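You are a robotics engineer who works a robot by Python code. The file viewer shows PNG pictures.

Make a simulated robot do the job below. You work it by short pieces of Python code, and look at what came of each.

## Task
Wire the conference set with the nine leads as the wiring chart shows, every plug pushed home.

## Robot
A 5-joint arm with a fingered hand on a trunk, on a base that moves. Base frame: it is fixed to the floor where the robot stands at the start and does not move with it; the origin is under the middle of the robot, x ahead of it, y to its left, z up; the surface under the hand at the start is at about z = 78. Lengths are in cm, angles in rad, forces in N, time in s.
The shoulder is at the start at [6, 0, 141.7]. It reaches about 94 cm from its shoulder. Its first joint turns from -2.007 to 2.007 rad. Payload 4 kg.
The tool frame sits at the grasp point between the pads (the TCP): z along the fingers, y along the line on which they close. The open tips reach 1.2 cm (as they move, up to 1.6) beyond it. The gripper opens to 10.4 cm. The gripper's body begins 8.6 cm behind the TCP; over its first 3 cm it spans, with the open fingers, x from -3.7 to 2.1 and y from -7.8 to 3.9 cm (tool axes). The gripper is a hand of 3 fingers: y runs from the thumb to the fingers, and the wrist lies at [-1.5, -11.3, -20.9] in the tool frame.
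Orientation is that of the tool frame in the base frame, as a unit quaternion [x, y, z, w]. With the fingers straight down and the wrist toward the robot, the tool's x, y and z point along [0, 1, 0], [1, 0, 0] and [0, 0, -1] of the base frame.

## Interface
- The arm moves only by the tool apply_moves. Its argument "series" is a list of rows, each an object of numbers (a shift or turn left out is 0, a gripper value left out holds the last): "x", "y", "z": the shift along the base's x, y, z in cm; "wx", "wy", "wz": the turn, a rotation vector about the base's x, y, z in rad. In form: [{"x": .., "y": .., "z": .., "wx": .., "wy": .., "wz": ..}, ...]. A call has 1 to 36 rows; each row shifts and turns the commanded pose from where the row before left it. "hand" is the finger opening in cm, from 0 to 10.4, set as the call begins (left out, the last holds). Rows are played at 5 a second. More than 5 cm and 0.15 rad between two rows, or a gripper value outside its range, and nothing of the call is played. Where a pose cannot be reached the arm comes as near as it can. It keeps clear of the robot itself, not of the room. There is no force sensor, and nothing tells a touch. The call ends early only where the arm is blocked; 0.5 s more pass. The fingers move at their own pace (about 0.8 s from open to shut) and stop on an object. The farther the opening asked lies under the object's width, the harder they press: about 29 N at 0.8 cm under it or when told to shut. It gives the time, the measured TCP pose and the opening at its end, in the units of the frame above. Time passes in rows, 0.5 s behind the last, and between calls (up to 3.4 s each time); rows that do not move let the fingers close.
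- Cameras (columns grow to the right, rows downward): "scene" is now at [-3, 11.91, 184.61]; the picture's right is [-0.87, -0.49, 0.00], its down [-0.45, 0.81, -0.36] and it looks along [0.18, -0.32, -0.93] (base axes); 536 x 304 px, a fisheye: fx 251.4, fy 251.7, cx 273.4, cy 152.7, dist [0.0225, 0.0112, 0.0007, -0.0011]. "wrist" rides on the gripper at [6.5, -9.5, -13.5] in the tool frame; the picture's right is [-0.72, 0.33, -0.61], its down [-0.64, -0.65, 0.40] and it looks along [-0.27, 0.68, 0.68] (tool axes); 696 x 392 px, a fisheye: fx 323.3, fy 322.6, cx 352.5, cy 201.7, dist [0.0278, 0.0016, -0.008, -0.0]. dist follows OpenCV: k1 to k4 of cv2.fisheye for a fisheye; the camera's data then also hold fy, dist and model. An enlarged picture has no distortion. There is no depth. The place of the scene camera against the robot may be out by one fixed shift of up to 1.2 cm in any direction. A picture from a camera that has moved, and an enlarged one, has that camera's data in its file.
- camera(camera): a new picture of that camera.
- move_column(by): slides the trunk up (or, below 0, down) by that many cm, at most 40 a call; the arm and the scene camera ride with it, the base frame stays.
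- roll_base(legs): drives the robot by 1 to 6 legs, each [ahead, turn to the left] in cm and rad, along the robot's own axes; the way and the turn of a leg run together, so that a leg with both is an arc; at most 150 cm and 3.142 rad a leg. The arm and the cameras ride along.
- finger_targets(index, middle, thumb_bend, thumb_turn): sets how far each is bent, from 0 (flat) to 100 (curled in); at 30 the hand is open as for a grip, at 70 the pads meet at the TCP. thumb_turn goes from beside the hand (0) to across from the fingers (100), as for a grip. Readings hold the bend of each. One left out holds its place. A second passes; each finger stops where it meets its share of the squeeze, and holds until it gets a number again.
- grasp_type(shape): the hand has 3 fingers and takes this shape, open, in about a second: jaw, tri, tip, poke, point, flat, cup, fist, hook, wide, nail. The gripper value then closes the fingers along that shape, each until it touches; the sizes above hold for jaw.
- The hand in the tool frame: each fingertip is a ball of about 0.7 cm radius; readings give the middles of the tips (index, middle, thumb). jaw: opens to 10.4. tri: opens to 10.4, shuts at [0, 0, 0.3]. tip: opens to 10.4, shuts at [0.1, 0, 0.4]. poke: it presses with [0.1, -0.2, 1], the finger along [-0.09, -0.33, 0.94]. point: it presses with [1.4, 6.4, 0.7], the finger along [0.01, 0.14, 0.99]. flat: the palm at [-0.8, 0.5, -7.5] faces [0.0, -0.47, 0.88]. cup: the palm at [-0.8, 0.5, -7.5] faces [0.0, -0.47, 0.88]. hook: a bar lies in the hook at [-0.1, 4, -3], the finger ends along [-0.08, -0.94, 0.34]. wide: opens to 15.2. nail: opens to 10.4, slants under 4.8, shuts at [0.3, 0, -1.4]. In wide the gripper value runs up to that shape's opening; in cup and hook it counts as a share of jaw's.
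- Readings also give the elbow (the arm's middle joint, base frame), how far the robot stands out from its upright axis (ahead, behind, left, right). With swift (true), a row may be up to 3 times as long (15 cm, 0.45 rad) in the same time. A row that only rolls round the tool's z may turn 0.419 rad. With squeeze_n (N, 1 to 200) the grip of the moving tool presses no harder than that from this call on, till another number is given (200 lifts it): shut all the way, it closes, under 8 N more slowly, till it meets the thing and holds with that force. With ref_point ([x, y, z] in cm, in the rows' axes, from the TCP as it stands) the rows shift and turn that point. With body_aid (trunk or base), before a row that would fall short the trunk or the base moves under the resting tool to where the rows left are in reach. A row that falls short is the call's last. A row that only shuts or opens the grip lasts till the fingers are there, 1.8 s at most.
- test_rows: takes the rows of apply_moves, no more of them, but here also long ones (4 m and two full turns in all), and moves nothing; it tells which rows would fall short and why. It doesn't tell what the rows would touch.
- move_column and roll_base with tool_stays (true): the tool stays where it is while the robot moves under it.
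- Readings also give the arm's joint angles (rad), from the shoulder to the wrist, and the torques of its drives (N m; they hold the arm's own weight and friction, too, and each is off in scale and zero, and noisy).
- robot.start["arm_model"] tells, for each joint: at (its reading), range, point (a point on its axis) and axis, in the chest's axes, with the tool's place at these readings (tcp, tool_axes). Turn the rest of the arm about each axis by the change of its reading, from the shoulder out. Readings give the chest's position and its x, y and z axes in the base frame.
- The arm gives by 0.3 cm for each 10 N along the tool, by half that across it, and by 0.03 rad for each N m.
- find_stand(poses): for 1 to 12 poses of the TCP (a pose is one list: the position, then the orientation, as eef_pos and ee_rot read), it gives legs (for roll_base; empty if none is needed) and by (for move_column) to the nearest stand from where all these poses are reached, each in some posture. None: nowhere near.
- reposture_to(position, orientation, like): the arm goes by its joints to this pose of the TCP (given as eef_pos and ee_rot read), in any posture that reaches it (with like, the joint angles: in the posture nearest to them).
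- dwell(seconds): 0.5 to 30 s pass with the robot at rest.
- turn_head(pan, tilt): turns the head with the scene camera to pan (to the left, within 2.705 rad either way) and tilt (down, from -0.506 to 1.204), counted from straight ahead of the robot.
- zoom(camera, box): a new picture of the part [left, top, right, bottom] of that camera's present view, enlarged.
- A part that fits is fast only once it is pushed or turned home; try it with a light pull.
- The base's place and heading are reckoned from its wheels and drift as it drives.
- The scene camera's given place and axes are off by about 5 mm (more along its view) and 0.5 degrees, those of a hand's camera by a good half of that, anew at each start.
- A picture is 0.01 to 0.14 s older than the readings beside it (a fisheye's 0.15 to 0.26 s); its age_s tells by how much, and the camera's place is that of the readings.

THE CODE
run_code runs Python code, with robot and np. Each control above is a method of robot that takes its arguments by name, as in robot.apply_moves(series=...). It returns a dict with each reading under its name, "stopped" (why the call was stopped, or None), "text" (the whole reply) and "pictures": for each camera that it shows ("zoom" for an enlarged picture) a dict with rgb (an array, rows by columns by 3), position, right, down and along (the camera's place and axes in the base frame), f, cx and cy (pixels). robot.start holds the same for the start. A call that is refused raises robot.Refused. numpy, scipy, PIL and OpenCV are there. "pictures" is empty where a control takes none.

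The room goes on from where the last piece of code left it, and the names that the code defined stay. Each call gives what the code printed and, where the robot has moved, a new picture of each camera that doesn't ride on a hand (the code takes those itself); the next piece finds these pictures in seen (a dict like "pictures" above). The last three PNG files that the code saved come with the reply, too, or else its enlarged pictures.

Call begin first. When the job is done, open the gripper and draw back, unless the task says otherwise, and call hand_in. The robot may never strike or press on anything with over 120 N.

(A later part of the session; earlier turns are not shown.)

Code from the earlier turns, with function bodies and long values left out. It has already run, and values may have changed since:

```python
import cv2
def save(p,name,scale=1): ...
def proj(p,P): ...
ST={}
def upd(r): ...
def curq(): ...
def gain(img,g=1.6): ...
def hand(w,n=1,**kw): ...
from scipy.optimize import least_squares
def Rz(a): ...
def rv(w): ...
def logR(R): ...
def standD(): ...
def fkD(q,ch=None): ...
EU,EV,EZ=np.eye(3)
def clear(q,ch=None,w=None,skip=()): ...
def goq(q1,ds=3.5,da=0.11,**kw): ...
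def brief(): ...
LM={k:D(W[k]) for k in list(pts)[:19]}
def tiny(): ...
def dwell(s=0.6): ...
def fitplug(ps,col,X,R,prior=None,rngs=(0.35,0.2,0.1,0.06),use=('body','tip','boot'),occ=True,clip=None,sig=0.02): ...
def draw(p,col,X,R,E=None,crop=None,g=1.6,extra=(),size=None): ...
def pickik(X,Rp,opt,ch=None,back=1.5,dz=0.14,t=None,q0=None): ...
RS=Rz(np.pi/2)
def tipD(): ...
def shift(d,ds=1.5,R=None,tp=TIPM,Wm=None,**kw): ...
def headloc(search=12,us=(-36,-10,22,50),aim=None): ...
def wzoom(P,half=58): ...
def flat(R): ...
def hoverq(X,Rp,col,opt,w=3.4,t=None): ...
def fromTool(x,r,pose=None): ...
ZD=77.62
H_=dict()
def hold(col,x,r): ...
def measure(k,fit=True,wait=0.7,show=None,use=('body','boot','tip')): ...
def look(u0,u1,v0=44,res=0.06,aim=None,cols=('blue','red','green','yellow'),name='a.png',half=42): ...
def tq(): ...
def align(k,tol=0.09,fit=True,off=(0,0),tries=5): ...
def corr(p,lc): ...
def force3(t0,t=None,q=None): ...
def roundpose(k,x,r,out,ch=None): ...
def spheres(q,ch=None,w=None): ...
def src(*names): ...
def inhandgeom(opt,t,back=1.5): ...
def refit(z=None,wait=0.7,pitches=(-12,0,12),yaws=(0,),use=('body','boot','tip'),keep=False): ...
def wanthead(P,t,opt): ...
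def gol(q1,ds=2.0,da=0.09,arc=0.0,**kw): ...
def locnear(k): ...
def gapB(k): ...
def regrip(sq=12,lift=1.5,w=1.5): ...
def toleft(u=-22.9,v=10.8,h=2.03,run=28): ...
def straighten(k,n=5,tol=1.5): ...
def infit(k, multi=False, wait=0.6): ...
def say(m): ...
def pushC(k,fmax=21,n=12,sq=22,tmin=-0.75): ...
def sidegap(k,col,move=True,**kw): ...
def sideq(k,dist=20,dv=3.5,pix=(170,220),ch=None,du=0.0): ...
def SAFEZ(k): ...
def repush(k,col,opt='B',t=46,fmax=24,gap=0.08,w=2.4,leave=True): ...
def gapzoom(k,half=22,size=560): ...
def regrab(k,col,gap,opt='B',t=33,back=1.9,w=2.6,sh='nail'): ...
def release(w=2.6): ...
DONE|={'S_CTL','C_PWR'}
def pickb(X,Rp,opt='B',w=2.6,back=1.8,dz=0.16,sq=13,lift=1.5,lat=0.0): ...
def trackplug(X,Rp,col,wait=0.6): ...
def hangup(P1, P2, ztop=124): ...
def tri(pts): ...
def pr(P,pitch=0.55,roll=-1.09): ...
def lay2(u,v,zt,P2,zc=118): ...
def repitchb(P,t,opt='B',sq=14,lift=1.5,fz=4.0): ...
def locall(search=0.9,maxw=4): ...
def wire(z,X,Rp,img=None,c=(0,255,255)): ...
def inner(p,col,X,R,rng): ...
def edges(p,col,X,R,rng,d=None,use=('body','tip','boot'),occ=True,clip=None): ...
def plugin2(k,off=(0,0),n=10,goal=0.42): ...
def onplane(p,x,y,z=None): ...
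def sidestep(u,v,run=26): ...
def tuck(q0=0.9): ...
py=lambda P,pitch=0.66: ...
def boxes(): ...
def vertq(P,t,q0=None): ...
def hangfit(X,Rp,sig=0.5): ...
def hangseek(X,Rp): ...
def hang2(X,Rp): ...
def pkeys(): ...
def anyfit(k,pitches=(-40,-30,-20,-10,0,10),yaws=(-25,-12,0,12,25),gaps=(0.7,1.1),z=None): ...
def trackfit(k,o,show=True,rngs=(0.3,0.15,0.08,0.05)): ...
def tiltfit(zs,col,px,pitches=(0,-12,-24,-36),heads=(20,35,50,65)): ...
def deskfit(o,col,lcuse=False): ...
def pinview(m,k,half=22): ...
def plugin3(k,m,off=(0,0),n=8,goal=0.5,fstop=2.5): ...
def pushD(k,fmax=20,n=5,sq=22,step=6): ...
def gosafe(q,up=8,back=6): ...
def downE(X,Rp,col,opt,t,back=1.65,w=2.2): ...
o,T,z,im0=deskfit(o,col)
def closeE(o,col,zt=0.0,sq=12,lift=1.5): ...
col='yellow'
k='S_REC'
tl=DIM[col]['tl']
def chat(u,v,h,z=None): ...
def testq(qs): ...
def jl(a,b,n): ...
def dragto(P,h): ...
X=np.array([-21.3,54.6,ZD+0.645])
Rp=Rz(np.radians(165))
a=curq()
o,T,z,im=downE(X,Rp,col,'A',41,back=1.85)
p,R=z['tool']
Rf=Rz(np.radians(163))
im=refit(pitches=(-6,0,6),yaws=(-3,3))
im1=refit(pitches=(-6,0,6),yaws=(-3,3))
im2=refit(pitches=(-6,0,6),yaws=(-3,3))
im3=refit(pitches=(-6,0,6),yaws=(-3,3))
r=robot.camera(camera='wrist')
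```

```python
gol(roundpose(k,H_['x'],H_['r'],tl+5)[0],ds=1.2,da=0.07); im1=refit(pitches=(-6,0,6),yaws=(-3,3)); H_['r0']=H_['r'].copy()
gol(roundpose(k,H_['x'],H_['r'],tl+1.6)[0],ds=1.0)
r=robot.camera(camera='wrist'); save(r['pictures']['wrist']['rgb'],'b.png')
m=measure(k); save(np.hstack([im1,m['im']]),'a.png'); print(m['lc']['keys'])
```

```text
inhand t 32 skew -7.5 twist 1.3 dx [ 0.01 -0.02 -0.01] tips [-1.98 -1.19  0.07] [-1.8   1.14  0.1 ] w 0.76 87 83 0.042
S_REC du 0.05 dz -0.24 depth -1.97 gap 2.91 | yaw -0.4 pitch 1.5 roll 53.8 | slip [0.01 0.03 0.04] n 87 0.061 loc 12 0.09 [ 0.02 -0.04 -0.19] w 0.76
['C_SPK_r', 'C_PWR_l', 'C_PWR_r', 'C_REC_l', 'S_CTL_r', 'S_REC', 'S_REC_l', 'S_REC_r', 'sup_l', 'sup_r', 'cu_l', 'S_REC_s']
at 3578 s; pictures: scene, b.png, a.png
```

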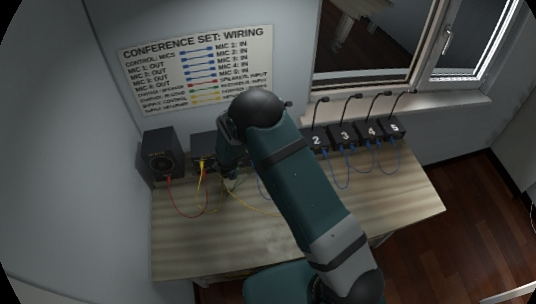

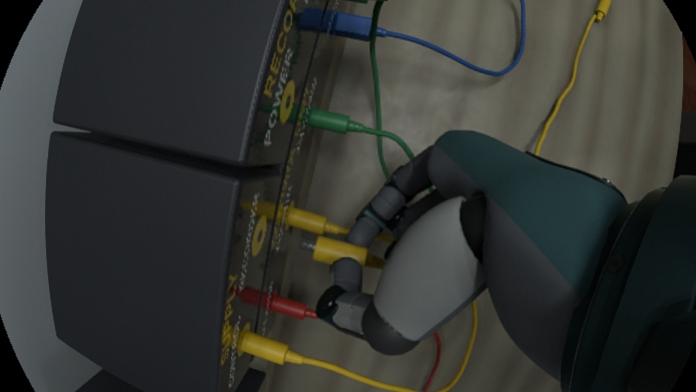

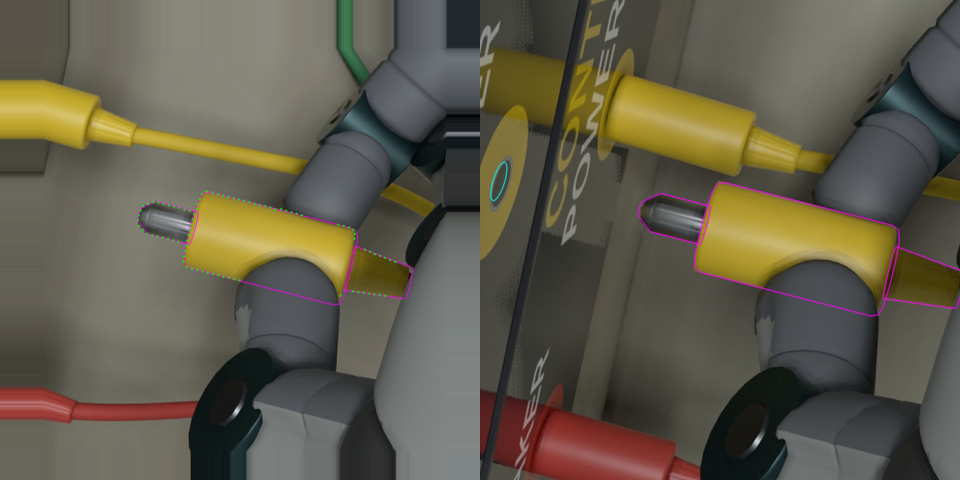

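```python
m=align(k,0.07); im0,z=pinview(m,k,26); m=plugin3(k,m,goal=0.42)
im,z=pinview(m,k,26); save(np.hstack([im0,im]),'a.png')
```

```text
S_REC du 0.05 dz -0.24 depth -1.98 gap 2.92 | yaw -0.4 pitch 1.5 roll 53.8 | slip [-0.  0. -0.] n 87 0.063 loc 12 0.09 [ 0.02 -0.05 -0.2 ] w 0.76
Traceback (most recent call last):
  File "code318", line 1, in <module>
    m=align(k,0.07); im0,z=pinview(m,k,26); m=plugin3(k,m,goal=0.42)
RuntimeError: no landmarks
at 3580 s; pictures: scene, 5501_zoom.png, 5502_zoom.png, 5505_zoom.png
```

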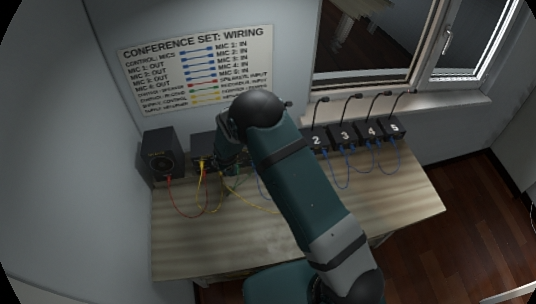

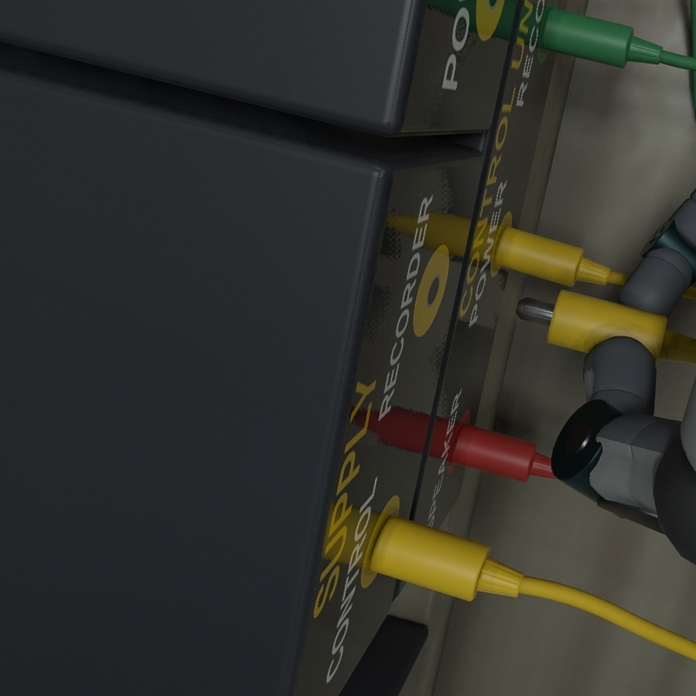

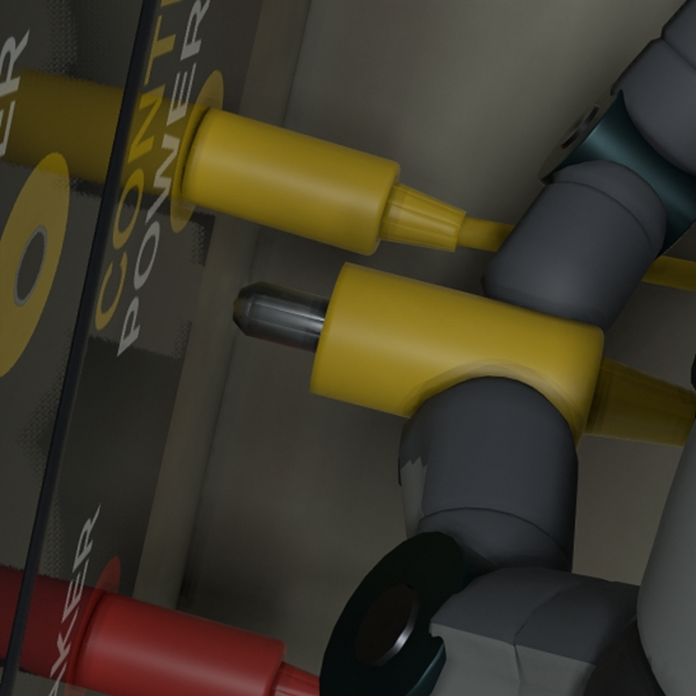

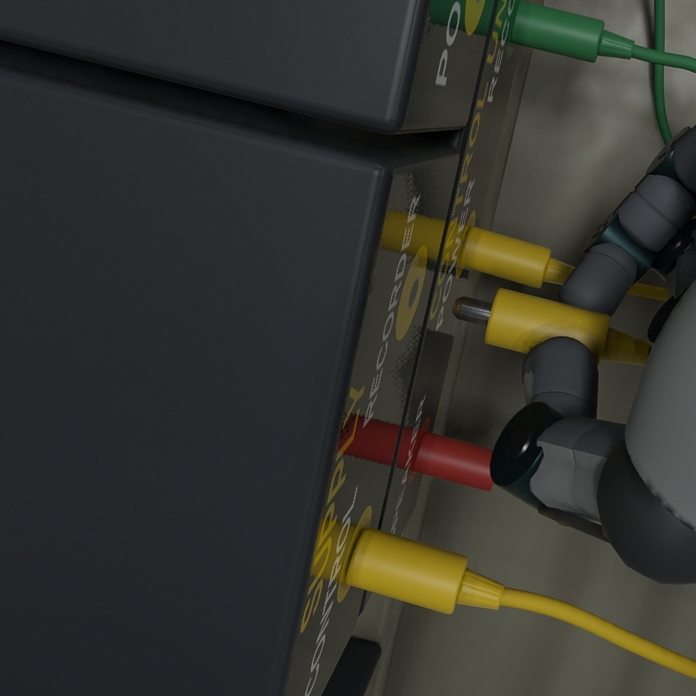

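```python
shift([0,-1.4,0],ds=0.5); m=measure(k)
KCOL=dict(S_CTL='yellow',C_PWR='yellow',C_SPK='red',C_REC='green',R_IN='green',S_REC='yellow',R_PWR='yellow')
def refplugs(keys,lc):
    refs={}; ims=[]
    for kk in keys:
        z=corr(wzoom(LM[kk]-EV*1.8,50),lc)
        def pr_(X,Rp): return np.r_[(X-LM[kk])/np.array([0.04,0.06,0.03]),logR(RS.T@Rp)/np.array([0.01,0.04,0.04])]
        X,Rp,info=fitplug([z],KCOL[kk],LM[kk],RS,pr_,rngs=(0.25,0.12,0.06),use=('body','boot'),occ=False); refs[kk]=(X,Rp)
        print(kk,(X-LM[kk]).round(2),np.degrees(logR(RS.T@Rp)).round(1),info.get('inl'),info['rms']); ims.append(cv2.resize(draw(z,KCOL[kk],X,Rp,info['E'][0]),(400,400),interpolation=cv2.INTER_AREA))
    return refs,np.hstack(ims)
def locplugs(refs,guess=None):
    zs={kk:wzoom(refs[kk][0]-EV*1.8,50) for kk in refs}; z0=next(iter(zs.values())); p0,R0=z0['tool']; off=H_.get('toff',np.zeros(6)); x=off.copy()
    tool=lambda x:(p0+x[:3],rv(x[3:])@R0)
    for rg in (0.35,0.2,0.1,0.06):
        A=[]
        for kk,z in zs.items():
            E=edges(corr(z,dict(M=None,tool=tool(x))),KCOL[kk],*refs[kk],rg,use=('body','boot'),occ=False)
            if len(E)>5: A.append((z,refs[kk][0]+np.array([e['P'] for e in E])@refs[kk][1].T,np.array([e['m'] for e in E]),np.array([e['n'] for e in E]),E[0]['ppc']))
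        k2=max(rg/0.1,0.7)**2
        def raw(x): return np.concatenate([((proj(corr(z,dict(M=None,tool=tool(x))),P)-m_)*n).sum(1)/ppc for z,P,m_,n,ppc in A])
        def res(x):
            r=raw(x)/0.02; return np.r_[0.5*np.sign(r)*np.sqrt(2*k2*np.log1p(r*r/(2*k2))),(x-off)[:3]/0.3,(x-off)[3:]/0.005]
        x=least_squares(res,x,x_scale=[.1,.1,.1,.005,.005,.005]).x
    e=raw(x); return dict(M=None,tool=tool(x),x=x,n=int((np.abs(e)<0.03).sum())//10,rms=round(float(np.median(np.abs(e)))*10,2),keys=list(refs))
lc=m['lc']; refs,im=refplugs(['S_CTL','C_PWR','C_REC','C_SPK'],lc); save(im,'a.png')
l2=locplugs(refs); print(l2['x'].round(3),l2['n'],l2['rms'],(l2['tool'][0]-lc['tool'][0]).round(3),logR(l2['tool'][1]@lc['tool'][1].T).round(4))
```

```text
S_REC du -0.03 dz 0.03 depth -2.23 gap 3.17 | yaw 0.1 pitch -0.3 roll 53.2 | slip [ 0.01  0.   -0.05] n 84 0.059 loc 12 0.09 [-0.08 -0.09 -0.22] w 0.73
S_CTL [-0.03  0.12  0.03] [ 0.   2.8 -0.3] 81 0.061
C_PWR [-0.03  0.11  0.01] [-0.   2.1 -1.9] 86 0.047
C_REC [-0.01  0.14  0.01] [-0.   1.1 -0.1] 90 0.104
C_SPK [-0.04  0.12  0.01] [-0.   1.4 -0.3] 85 0.095
[-0.08  -0.113 -0.232  0.    -0.004  0.001] 33 0.09 [-0.005 -0.025 -0.016] [ 0.004 -0.    -0.001]
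at 3582 s; pictures: scene, a.png
```

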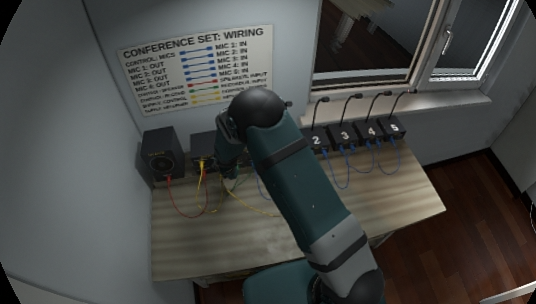

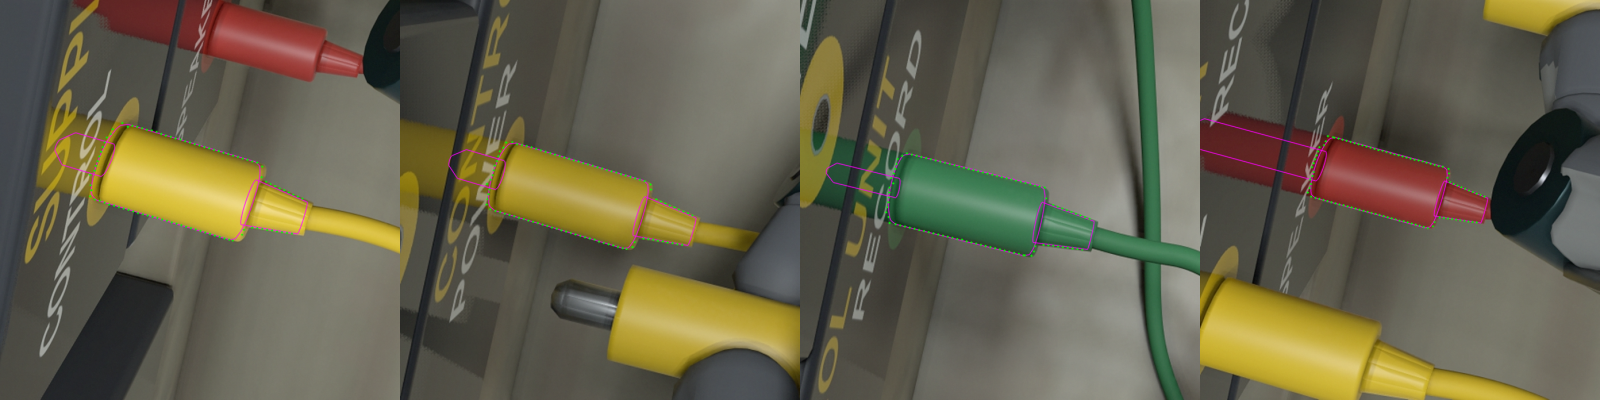

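```python
_locnear0=locnear
def locnear(k):
    if 'refs' in H_: return locplugs(H_['refs'])
    return _locnear0(k)
H_['refs']=refs; H_['toff']=np.array([0,-0.06,-0.18,0,0,0.])
m=align(k,0.07); im0,z=pinview(m,k,26); save(im0,'a.png'); print(clear(curq()))
```

```text
S_REC du -0.03 dz 0.02 depth -2.27 gap 3.21 | yaw 0.1 pitch -0.1 roll 53.1 | slip [ 0. -0.  0.] n 84 0.055 loc 33 0.09 [-0.07 -0.13 -0.23] w 0.73
S_REC du -0.20 dz 0.09 depth -1.03 gap 1.97 | yaw 2.3 pitch 0.6 roll 53.0 | slip [-0.04  0.08 -0.09] n 83 0.111 loc 32 0.09 [-0.06 -0.13 -0.18] w 0.7
S_REC du 0.02 dz -0.01 depth -0.34 gap 1.28 | yaw -0.2 pitch 1.6 roll 53.3 | slip [0.01 0.04 0.05] n 84 0.107 loc 30 0.09 [-0.03 -0.08 -0.17] w 0.7
(1.96, 'kn', 'stack')
at 3586 s; pictures: scene, a.png
```

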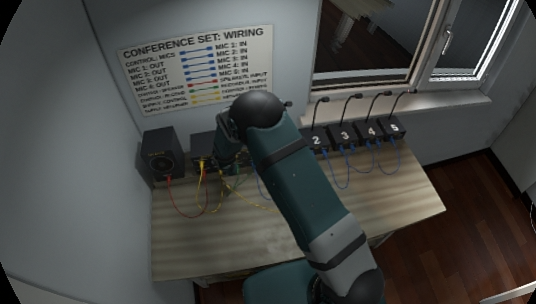

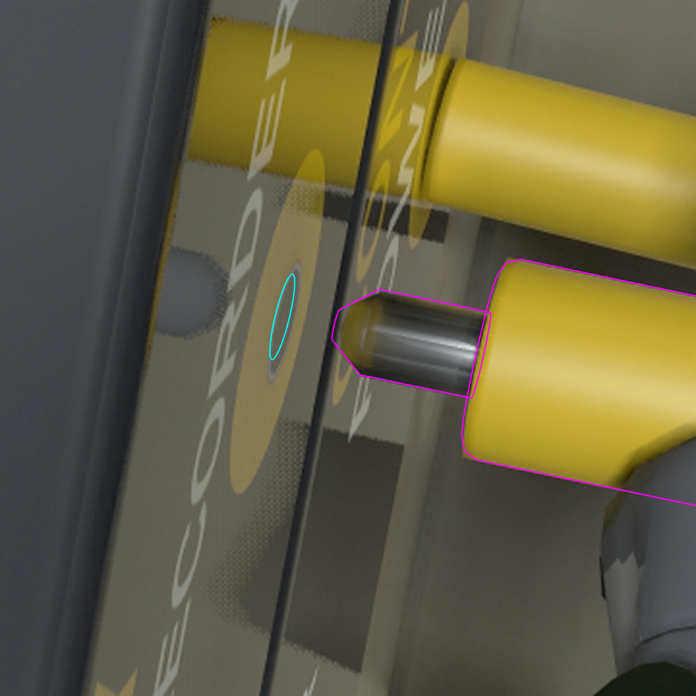

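```python
m=plugin3(k,m,off=(-0.02,-0.02),goal=0.42)
im,z=pinview(m,k,26); save(im,'a.png')
```

```text
S_REC
   du depth dz yaw pitch F w n
   (0.04, -0.34, 0.01, -0.0, 2.0, 0.0, 0.0, 0.0, 0.7, 30)
   (0.21, -0.11, -0.0, -2.0, 1.0, -0.3, 0.3, -0.3, 0.72, 29)
   (-0.01, -0.04, -0.03, -1.0, 1.0, 0.0, -0.1, 0.2, 0.72, 29)
   (0.05, 0.09, 0.14, -2.0, 0.0, -0.5, 1.1, 0.2, 0.72, 29)
   (0.03, 0.1, 0.06, -2.0, 1.0, -0.0, 0.9, -0.7, 0.7, 29)
   (0.01, 0.29, -0.02, -2.0, -0.0, 1.2, 3.3, -1.0, 0.71, 27)
at 3593 s; pictures: scene, a.png
```

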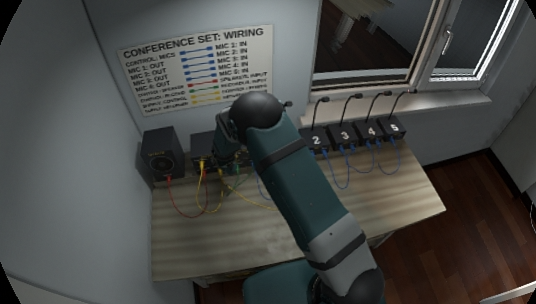

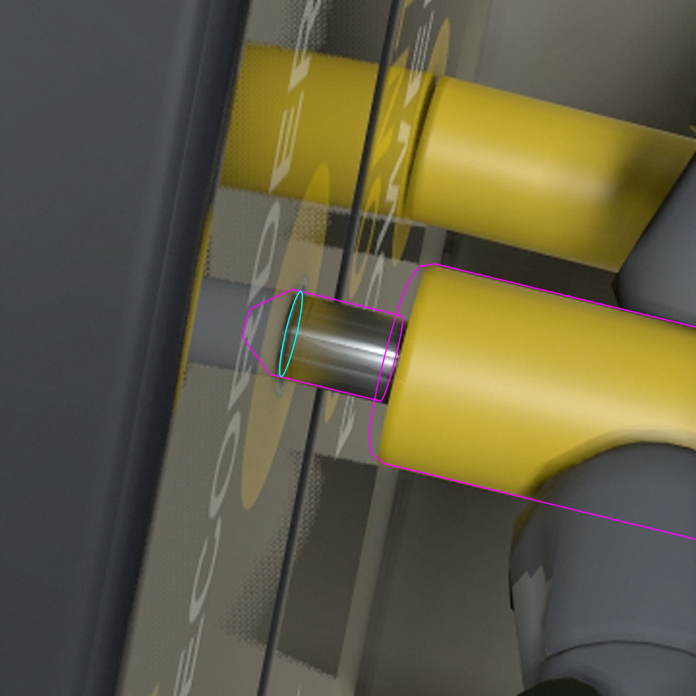

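```python
m=pushD(k,n=4,fmax=17); save(m['im'],'a.png'); print(clear(curq()))
```

```text
gap back slip yaw pitch F w inl
   (0.73, -1.79, -0.02, -2.0, 0.0, 1.5, 3.4, -0.6, 0.7, 51)
   (0.52, -1.84, -0.1, -3.0, 2.0, 4.3, 6.2, -2.7, 0.59, 53)
   (0.45, -1.82, -0.03, -0.0, -1.0, 4.6, 8.4, -1.9, 0.59, 52)
   (0.39, -1.77, -0.05, 1.0, 1.0, 5.2, 10.9, -2.3, 0.59, 48)
   (-0.05, -1.82, -0.04, -0.0, -1.0, 5.9, 10.9, -1.4, 0.58, 56)
(0.71, 'kn', 'stack')
at 3599 s; pictures: scene, a.png
```

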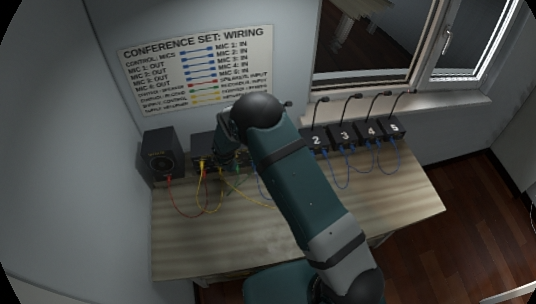

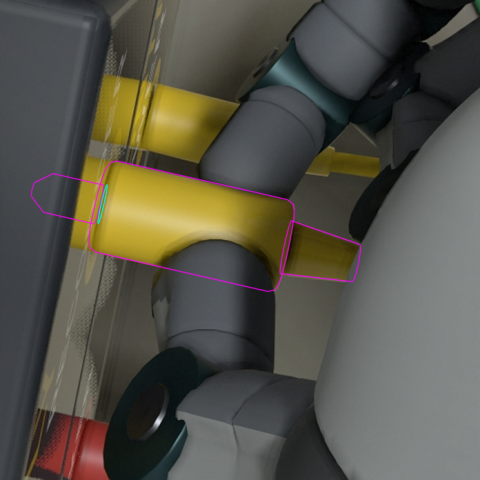

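```python
m=pushD(k,n=2,fmax=15); z=wzoom(LM[k]-EV*0.4,26); save(gain(z['rgb']),'a.png'); print(clear(curq()))
```

```text
gap back slip yaw pitch F w inl
   (-0.11, -1.83, -0.03, -1.0, -1.0, 5.8, 10.9, -1.8, 0.58, 56)
   (-0.11, -1.89, -0.0, -0.0, -1.0, 7.6, 15.1, -2.4, 0.58, 57)
(0.75, 'kn', 'stack')
at 3600 s; pictures: scene, a.png
```

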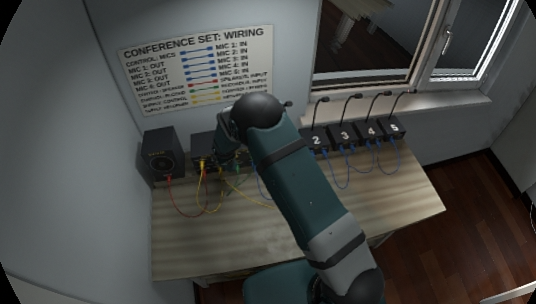

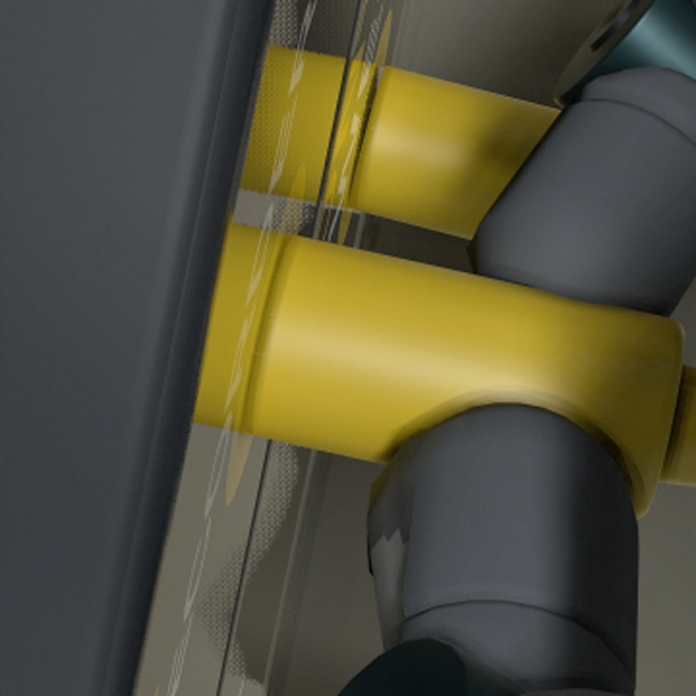

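```python
release(2.3); DONE.add(k); shift([0,-5,5],ds=1.5,Wm=np.eye(3)*0.5); tuck(1.2)
TV,PL=look(-40,20,36,aim=[-10,58,78],cols=('yellow',)); print(PL); brief()
```

```text
yellow [ 3.2 54.8] -17
[{'col': 'yellow', 'c': array([ 3.188, 54.784, 78.22 ]), 'a': np.float64(-0.29865448847972303)}]
t 3619.2 tcp [ 38.57  31.49 101.37] q [ 1.199  0.398  2.447 -0.443  0.003] w 2.34 stand [-3.112 10.766  1.511] z 124.43
at 3619 s; pictures: scene, a.png
```

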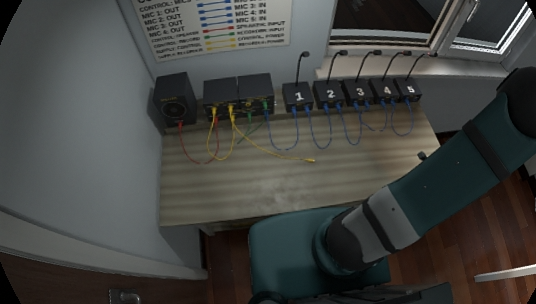

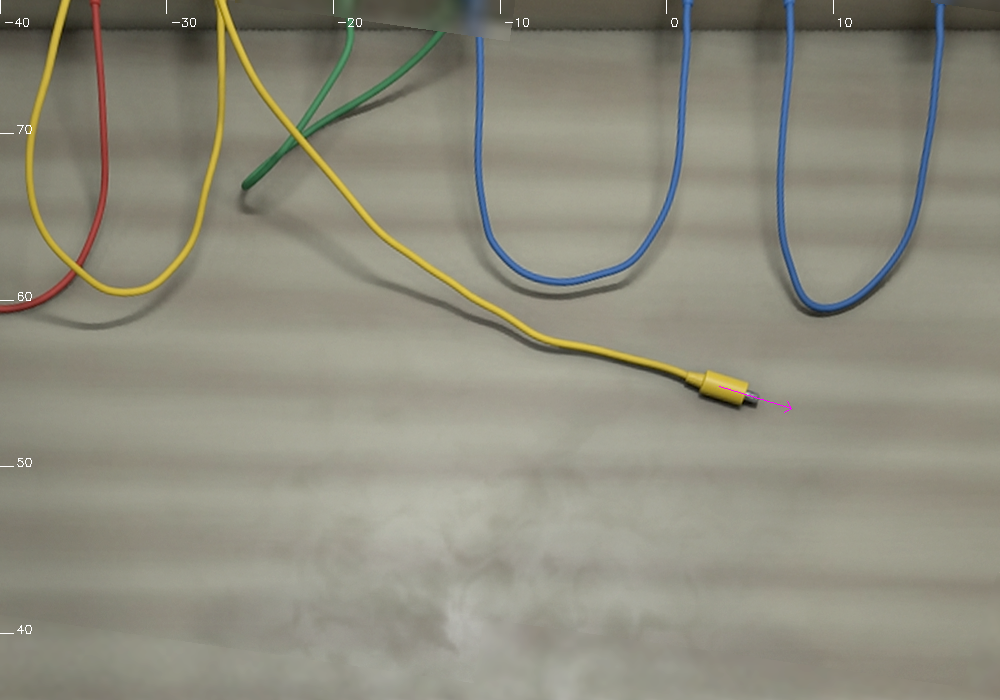

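```python
k='R_PWR'; X=np.array([4.6,54.35,ZD+0.645]); Rp=Rz(np.radians(-17))
def plugclear(q,ch=None,keys=('S_REC','R_IN','C_REC','C_PWR','S_CTL'),L=7):
    sp=spheres(q,ch); out=[]
    for kk in keys:
        P=LM[kk]-EV*np.arange(0,L,0.3)[:,None]; rad=np.where(np.arange(0,L,0.3)<2.7,0.65,0.3)
        out.append((kk,)+min((round(float((np.linalg.norm(P-x,axis=1)-rad-r).min()),2),n) for n,x,r in sp))
    return out
for u,h in ((-22,2.03),(-16,1.8),(-10,1.6),(-3,1.5)):
    ch=chat(u,10,h); 
    for t in (30,36):
        x_,r_=inhandgeom('B',t,1.65); q,e,ph,w=roundpose(k,x_,r_,0,ch); print(u,t,q.round(2),round(e,2),round(ph),clear(q,ch),plugclear(q,ch)[:3])
    print('   pick t for heading',[(hd,round(pickik(X,Rz(np.radians(hd)),'B',ch)[2])) for hd in (-17,-10,0,10,20)])
```

```text
-22 30 [ 0.5   0.95  1.66  0.12 -1.95] 0.0 -42 (0.68, 'mid', 'stack') [('S_REC', 0.4, 'f'), ('R_IN', 3.66, 'kn'), ('C_REC', 3.81, 'tip')]
-22 36 [ 0.5   0.94  1.72 -0.01 -2.03] 0.0 -44 (0.93, 'tip', 'stack') [('S_REC', 0.71, 'f'), ('R_IN', 3.75, 'kn'), ('C_REC', 3.75, 'tip')]
   pick t for heading [(-17, 15), (-10, 21), (0, 31), (10, 46), (20, 84)]
-16 30 [ 0.15  0.94  1.67  0.12 -1.82] 0.0 -39 (0.68, 'mid', 'stack') [('S_REC', 0.34, 'f'), ('R_IN', 3.47, 'kn'), ('C_REC', 3.9, 'tip')]
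-16 36 [ 0.15  0.93  1.74 -0.02 -1.89] 0.0 -41 (0.93, 'tip', 'stack') [('S_REC', 0.58, 'f'), ('R_IN', 3.52, 'kn'), ('C_REC', 3.86, 'tip')]
   pick t for heading [(-17, 9), (-10, 15), (0, 23), (10, 35), (20, 52)]
-10 30 [-0.17  0.95  1.65  0.13 -1.69] 0.0 -36 (0.68, 'mid', 'stack') [('S_REC', 0.32, 'f'), ('R_IN', 3.28, 'kn'), ('C_REC', 3.99, 'tip')]
-10 36 [-0.17  0.94  1.71 -0.01 -1.76] 0.0 -37 (0.93, 'tip', 'stack') [('S_REC', 0.52, 'f'), ('R_IN', 3.28, 'kn'), ('C_REC', 3.97, 'tip')]
   pick t for heading [(-17, 3), (-10, 8), (0, 16), (10, 25), (20, 36)]
-3 30 [-0.39  0.98  1.57  0.15 -1.56] 0.0 -33 (0.68, 'mid', 'stack') [('S_REC', 0.37, 'f'), ('R_IN', 3.08, 'kn'), ('C_REC', 4.09, 'tip')]
-3 36 [-0.39  0.96  1.65  0.01 -1.62] 0.0 -33 (0.93, 'tip', 'stack') [('S_REC', 0.52, 'f'), ('R_IN', 3.04, 'kn'), ('C_REC', 4.09, 'tip')]
   pick t for heading [(-17, -4), (-10, 1), (0, 8), (10, 15), (20, 24)]
at 3619 s; pictures: none, as the robot has not moved
```

```python
toleft(-22,9.5); brief(); tiny()
for t in (28,32,36): print(t,np.degrees(wanthead(X,t,'B')))
```

```text
BASE STOP stopped in leg 1: the robot was blocked; the commanded pose is now the measured one
headloc (14.8, 2.1, -1.0, 0.4, 0.01) 53 53 0.04 moved [-0.505 -0.54  -0.014] stand [-6.456 -8.421  1.986]
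headloc (12.3, 2.1, -0.5, -0.4, 0.01) 42 42 0.04 moved [-0.007  0.272 -0.006] stand [-22.275   9.586   2.291]
t 3651.9 tcp [ -4.91  57.79 103.5 ] q [ 1.21   0.464  2.44  -0.766  0.066] w 1.96 stand [-22.275   9.586   2.291] z 124.3
28 -3.0000000000000004
32 0.0
36 3.0000000000000004
at 3652 s; pictures: scene, t.png
```

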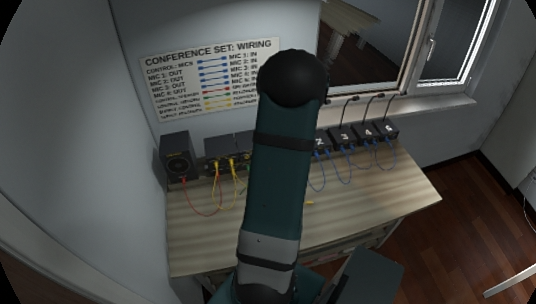

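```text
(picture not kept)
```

```python
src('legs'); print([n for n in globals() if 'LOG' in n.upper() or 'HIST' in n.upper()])
s=standD()
# path reconstruction
q=np.array([1.2,0.45,2.3,-0.5,0.0]); g=np.array([-22,9.5])-28*np.array([np.cos(2.03),np.sin(2.03)]); s0=np.array([-4.0,-4.0]); print(g,np.degrees(np.arctan2(*(g-s0)[::-1])))
for h in np.radians([150,180,200,220,235,244]):
    ch=chat(*s0,h); print(round(np.degrees(h)),clear(q,ch),(fkD(q,ch)[0]).round(1))
for f in (0.3,0.6,1.0):
    ch=chat(*(s0+(g-s0)*f),np.radians(244)); print(f,clear(q,ch),(fkD(q,ch)[0]).round(1))
print(ST['head pan, tilt'])
r=robot.turn_head(pan=0.9,tilt=0.75); upd(r); r=robot.camera(camera='scene'); save(cv2.resize(r['pictures']['scene']['rgb'],None,fx=2,fy=2,interpolation=cv2.INTER_CUBIC),'a.png')
```

```text
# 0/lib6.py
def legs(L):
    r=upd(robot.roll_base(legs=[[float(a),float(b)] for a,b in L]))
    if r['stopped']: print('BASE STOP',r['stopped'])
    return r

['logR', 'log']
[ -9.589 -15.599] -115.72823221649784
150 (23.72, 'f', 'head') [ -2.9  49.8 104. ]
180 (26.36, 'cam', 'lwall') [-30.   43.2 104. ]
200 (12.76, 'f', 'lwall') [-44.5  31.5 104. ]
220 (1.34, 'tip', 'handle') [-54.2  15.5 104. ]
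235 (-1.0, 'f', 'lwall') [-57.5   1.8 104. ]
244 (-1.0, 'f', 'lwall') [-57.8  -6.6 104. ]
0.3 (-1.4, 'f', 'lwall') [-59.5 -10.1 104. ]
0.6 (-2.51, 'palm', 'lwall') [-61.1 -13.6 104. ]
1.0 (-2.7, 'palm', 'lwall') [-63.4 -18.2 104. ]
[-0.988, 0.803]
at 3654 s; pictures: scene, a.png
```

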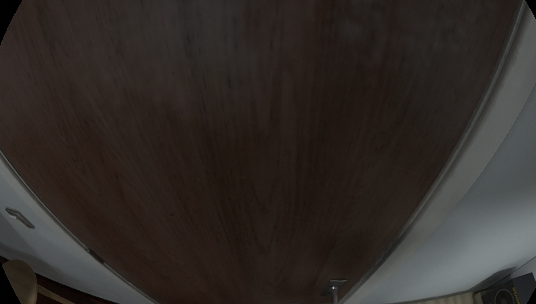

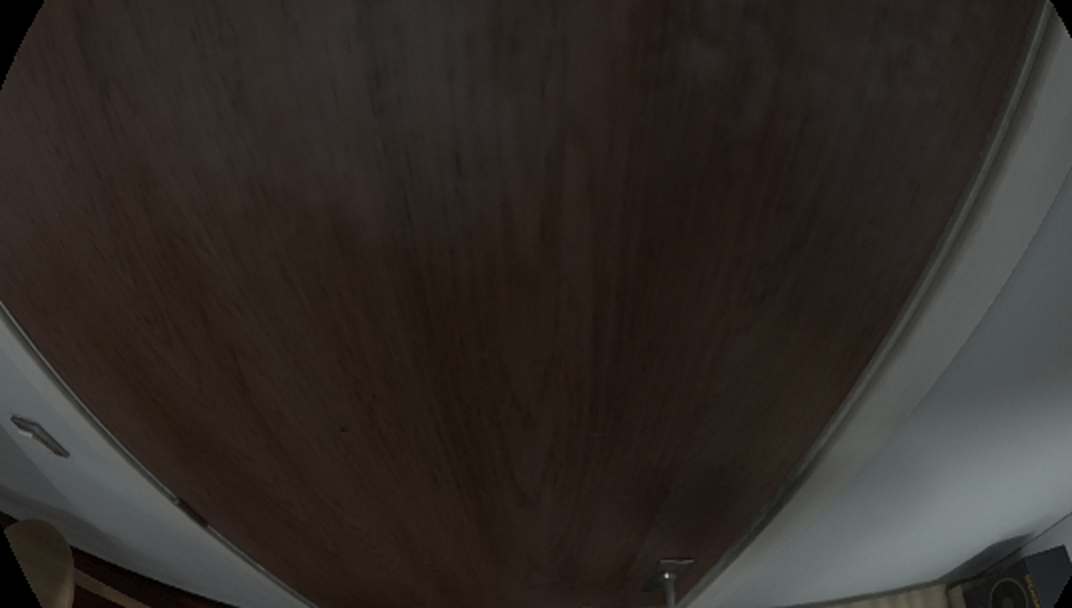

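```python
upd(robot.turn_head(pan=0.75,tilt=1.2)); r=robot.camera(camera='scene'); save(cv2.resize(r['pictures']['scene']['rgb'],None,fx=2,fy=2,interpolation=cv2.INTER_CUBIC),'a.png')
hand(0,squeeze_n=5); print(ST['grip_width'],ST['bend'],ST['fingertips']); hand(2.2); print(ST['grip_width'],ST['bend'])
r=robot.camera(camera='wrist'); save(r['pictures']['wrist']['rgb'],'b.png')
```

```text
0.01 [76.0, 93.0, 53.0, 100.0] [[0.42, 0.48, -1.31], [-0.88, -0.37, -4.84], [0.15, -0.6, -1.41]]
2.23 [72.0, 93.0, 50.0, 100.0]
at 3658 s; pictures: scene, a.png, b.png
```

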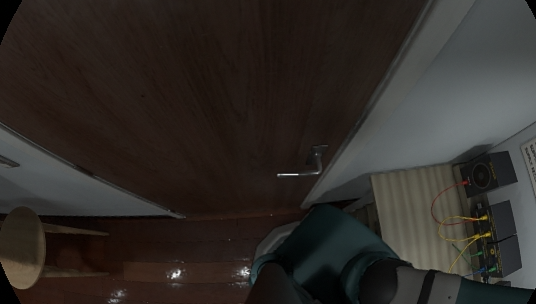

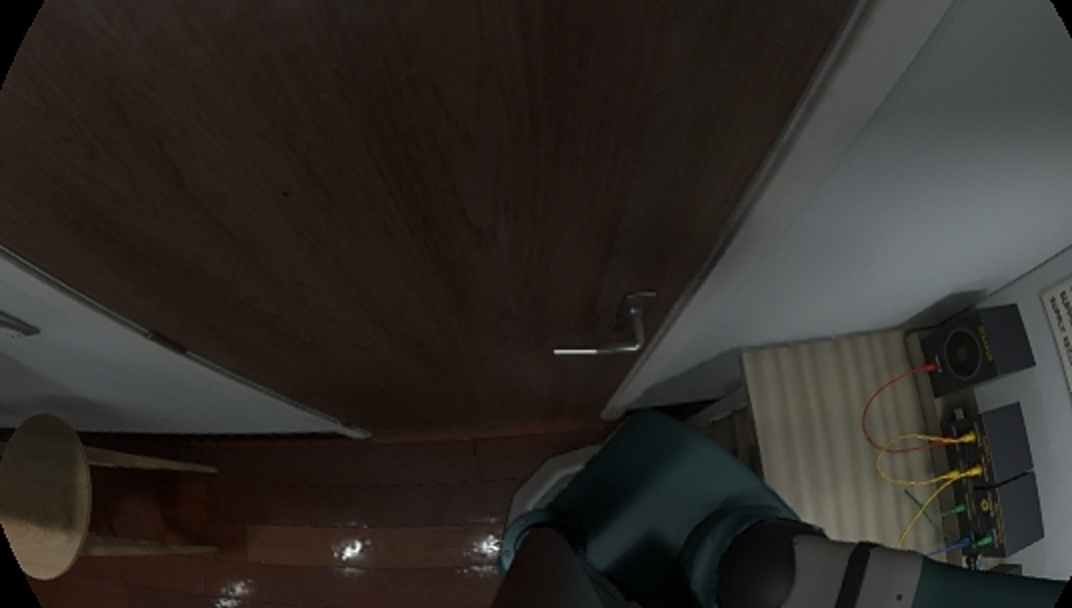

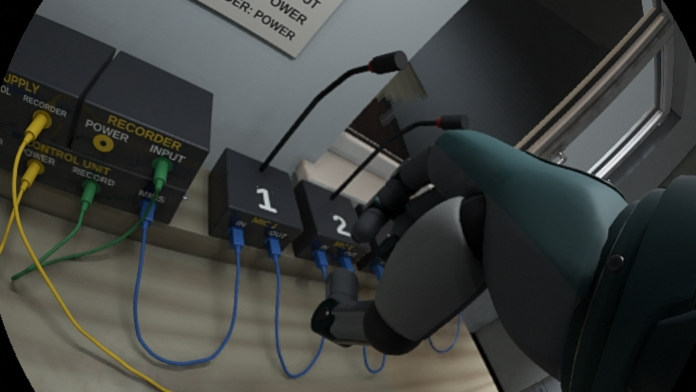

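```python
headloc(search=2); X=np.array([4.6,54.35,ZD+0.645]); Rp=Rz(np.radians(-17))
qg,qv,qh=hoverq(X,Rz(wanthead(X,32,'B')),col,'B',2.4); print(qg.round(2),qv.round(2),qh.round(2))
ok=testq(jl(curq(),qh,12)+jl(qh,qv,4)+jl(qv,qg,3))
if ok: o,T,z,im=downE(X,Rp,col,'B',32,back=1.65,w=2.4); save(im,'a.png')
```

```text
headloc (12.3, 0, 0.0, 0.2, 0.0) 40 40 0.03 moved [ 0.035 -0.02   0.   ] stand [-22.24    9.566   2.292]
grasp t 32.1 err 0.0 hover [ 1.  -1.   2.4] 0.93 clear (0.49, 'kn', 'desk')
[ 1.33  1.24  1.95 -0.87 -0.81] [ 1.36  1.17  2.01 -0.86 -0.83] [ 1.36  0.95  2.14 -0.78 -0.83]
every row is in reach
fingertips at the last pose, as now bent (base frame): [[43.0, -23.1, 78.9], [41.1, -21.7, 82.3], [39.4, -22.0, 79.0]]
grasp t 31.8 err 0.0 hover [ 1.  -1.   2.4] 0.93 clear (0.49, 'kn', 'desk')
plug [ 4.56 53.91 78.33] rpy [  0.   -0.5 -17.8] seed 0.91 94 94 0.038
X [ 4.65 54.05 78.41] head -18 pitch 1 71 tips [[-2.44, 1.63, 0.42], [-1.16, -2.09, 0.54]] w 2.38
X [ 4.54 54.   78.47] head -18 pitch 0 73 tips [[-2.26, 1.85, 0.14], [-1.03, -1.89, 0.27]] w 2.38
t 32 [(-0.0, 0.89), (-2.2, 0.87)]
X [ 4.57 53.87 78.4 ] head -18 pitch 0 74 tips [[-2.25, 1.91, -0.0], [-0.87, -1.79, 0.16]] w 2.38
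at 3673 s; pictures: scene, a.png
```

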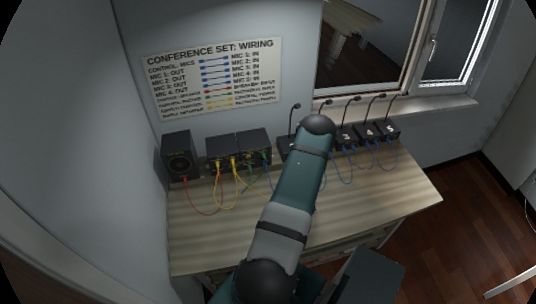

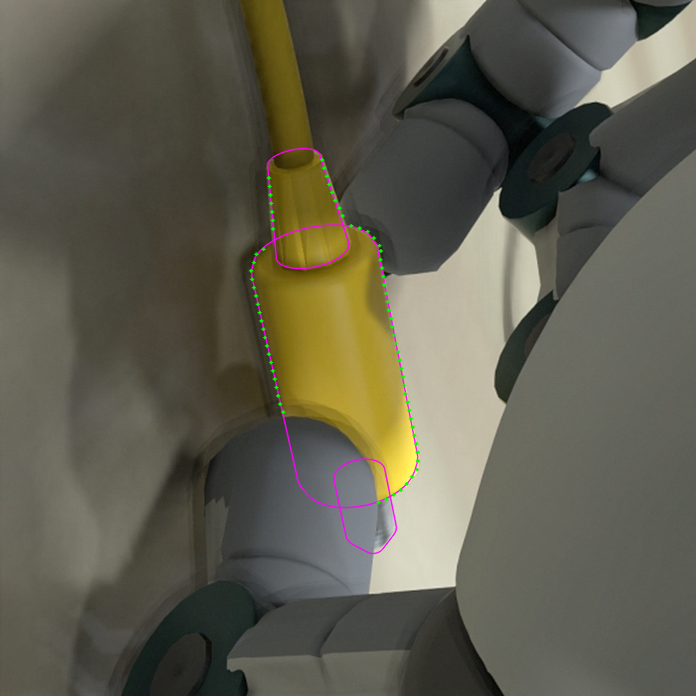

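```python
p,R=z['tool']; hold(col,R.T@(o[0]-p),R.T@o[1])
shift([0,0,0.03],margin=-0.5,skip=('tip',)); hand(0,squeeze_n=5); dwell(0.8); im1=refit(pitches=(-6,6),yaws=(-20,-10,0,10,20))
shift([0,0,0.1],margin=-0.5,skip=('tip',)); hand(0,squeeze_n=12); shift([-0.5,0,1.2],ds=0.5,margin=-0.3,skip=('tip',)); im2=refit(pitches=(-6,0,6),yaws=(-5,0,5)); save(np.hstack([im1,im2]),'a.png')
```

```text
inhand t 32 skew -6.2 twist 0.0 dx [-0.19  0.16  0.02] tips [-1.47  1.24  0.05] [-1.23 -1.23  0.07] w 0.9 66 65 0.071
inhand t 31 skew -4.1 twist 0.3 dx [ 0.05  0.04 -0.02] tips [-1.52  1.2   0.02] [-1.32 -1.23  0.13] w 0.84 63 63 0.058
at 3679 s; pictures: scene, a.png
```

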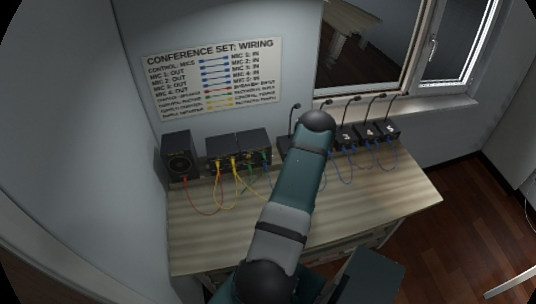

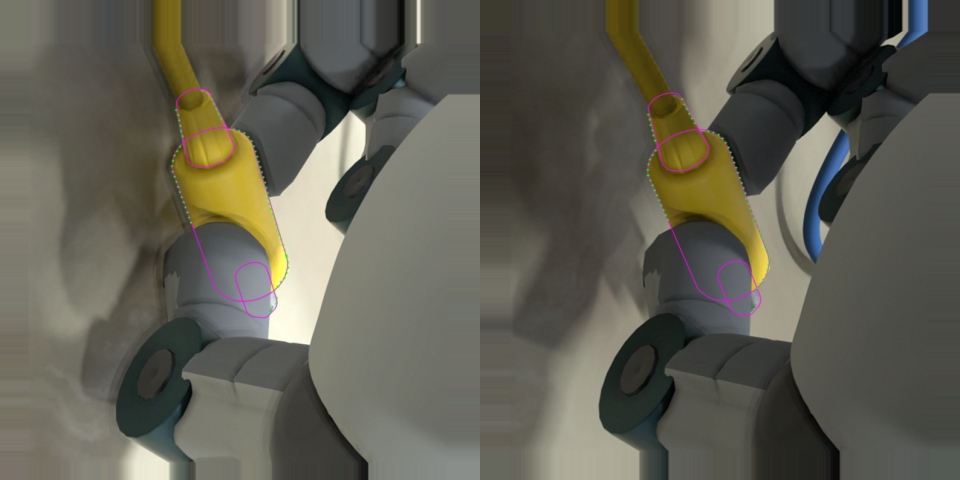

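```python
q,e,ph,w=roundpose(k,H_['x'],H_['r'],-0.1); print(q.round(2),round(ph),clear(q),plugclear(q)[:1])
shift([0,0,ZD+0.92-tipD()[2]],ds=0.4,margin=-0.5,skip=('tip',)); X,Rp=fromTool(H_['x'],H_['r']); hand(0,squeeze_n=3); hand(1.5); dwell(0.5)
o,T,z,im0=deskfit((X,flat(Rp)),col)
e=T.mean(0)-np.array([-1.9,0,0]); e[2]=0; shift(-o[1]@e+[0,0,0.05],ds=0.4,margin=-0.5,skip=('tip',)); dwell(0.5); t0=tq(); log=[]
for i in range(4):
    shift([0,0,-0.1],margin=-0.5,skip=('tip',)); dwell(0.5); F=force3(t0); log.append((float(F[2]),round(float(tipD()[2]-ZD),2)))
    if F[2]<-1.3: break
print(log); o,T,z,im=deskfit(o,col); p,R=z['tool']; hold(col,R.T@(o[0]-p),R.T@o[1])
hand(0,squeeze_n=5); dwell(0.8); im1=refit(pitches=(-6,6),yaws=(-10,0,10))
shift([0,0,0.1],margin=-0.5,skip=('tip',)); hand(0,squeeze_n=12); shift([-0.5,0,1.2],ds=0.5,margin=-0.3,skip=('tip',)); im2=refit(pitches=(-6,0,6),yaws=(-5,0,5)); save(np.hstack([im1,im2]),'a.png')
q,e,ph,w=roundpose(k,H_['x'],H_['r'],-0.1); print(q.round(2),round(ph),clear(q),plugclear(q)[:1])
```

```text
[ 0.78  0.99  1.55  0.23 -2.03] -44 (0.41, 'mid', 'stack') [('S_REC', 0.63, 'f')]
X [ 3.9  53.97 78.42] head -19 pitch -1 69 tips [[-1.82, 1.47, 0.06], [-0.81, -1.35, 0.26]] w 1.62
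[(-0.7, 0.88), (-2.9, 0.87)]
X [ 3.66 53.92 78.24] head -24 pitch 1 65 tips [[-2.29, 1.41, 0.06], [-1.13, -1.48, 0.14]] w 1.62
inhand t 30 skew -9.3 twist 1.0 dx [-0.11  0.29  0.05] tips [-1.91  1.26 -0.02] [-1.49 -1.27  0.04] w 1.0 67 62 0.091
inhand t 30 skew -6.2 twist 1.0 dx [ 0.08  0.11 -0.07] tips [-1.88  1.22 -0.09] [-1.65 -1.15  0.12] w 0.78 62 61 0.072
[ 0.78  0.99  1.54  0.27 -2.05] -45 (0.66, 'kn', 'stack') [('S_REC', 0.82, 'f')]
at 3692 s; pictures: scene, a.png
```

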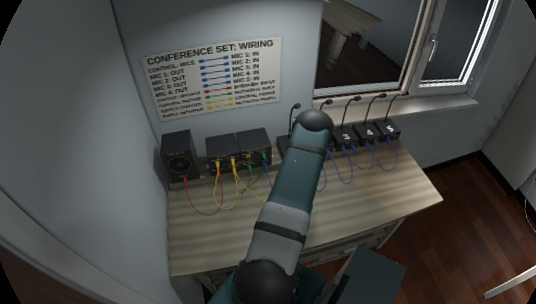

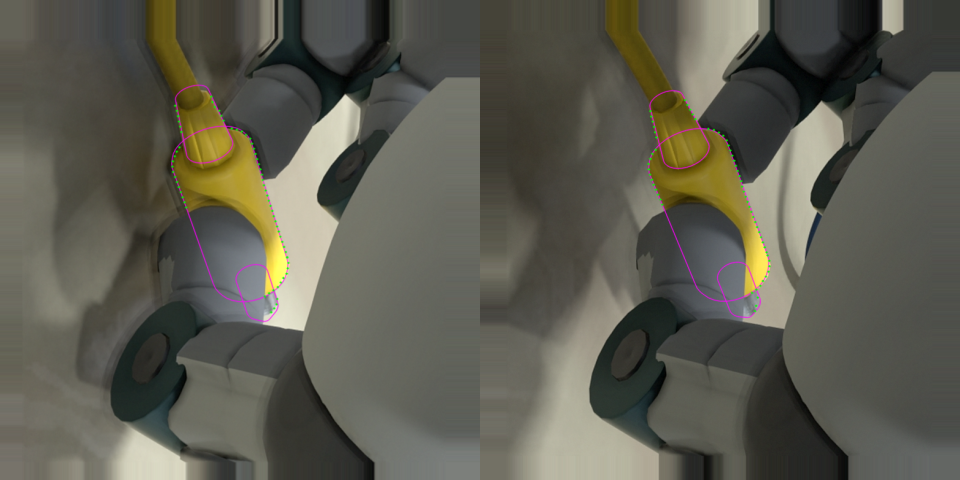

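```python
dragto([0,55,6],8); im1=refit(pitches=(-6,0,6),yaws=(-4,0,4))
dragto([-6,58,11.5],30); im2=refit(pitches=(-6,0,6),yaws=(-4,0,4))
dragto([-13,62,13.7],60); im3=refit(pitches=(-6,0,6),yaws=(-4,0,4))
save(np.hstack([im1,im2,im3]),'a.png'); brief()
r=robot.camera(camera='wrist'); save(r['pictures']['wrist']['rgb'],'b.png')
q,e,ph,w=roundpose(k,H_['x'],H_['r'],-0.1); print(q.round(2),round(ph),clear(q),plugclear(q)[:1])
```

```text
inhand t 27 skew -8.1 twist 1.4 dx [ 0.   -0.05  0.06] tips [-1.93  1.2  -0.07] [-1.61 -1.16  0.13] w 0.77 63 61 0.051
inhand t 27 skew -4.3 twist 1.4 dx [-0.    0.1   0.03] tips [-1.94  1.12  0.03] [-1.68 -1.15  0.12] w 0.82 66 66 0.048
inhand t 27 skew -3.2 twist 1.4 dx [0.01 0.04 0.01] tips [-1.82  1.17  0.07] [-1.72 -1.15  0.12] w 0.77 68 67 0.045
t 3700.8 tcp [-12.02  62.53  90.19] q [ 0.935  0.817  1.948  0.045 -1.604] w 0.77 stand [-22.24    9.566   2.292] z 124.3
[ 0.78  0.99  1.53  0.29 -1.97] -44 (0.53, 'mid', 'stack') [('S_REC', 0.61, 'f')]
at 3701 s; pictures: scene, a.png, b.png
```

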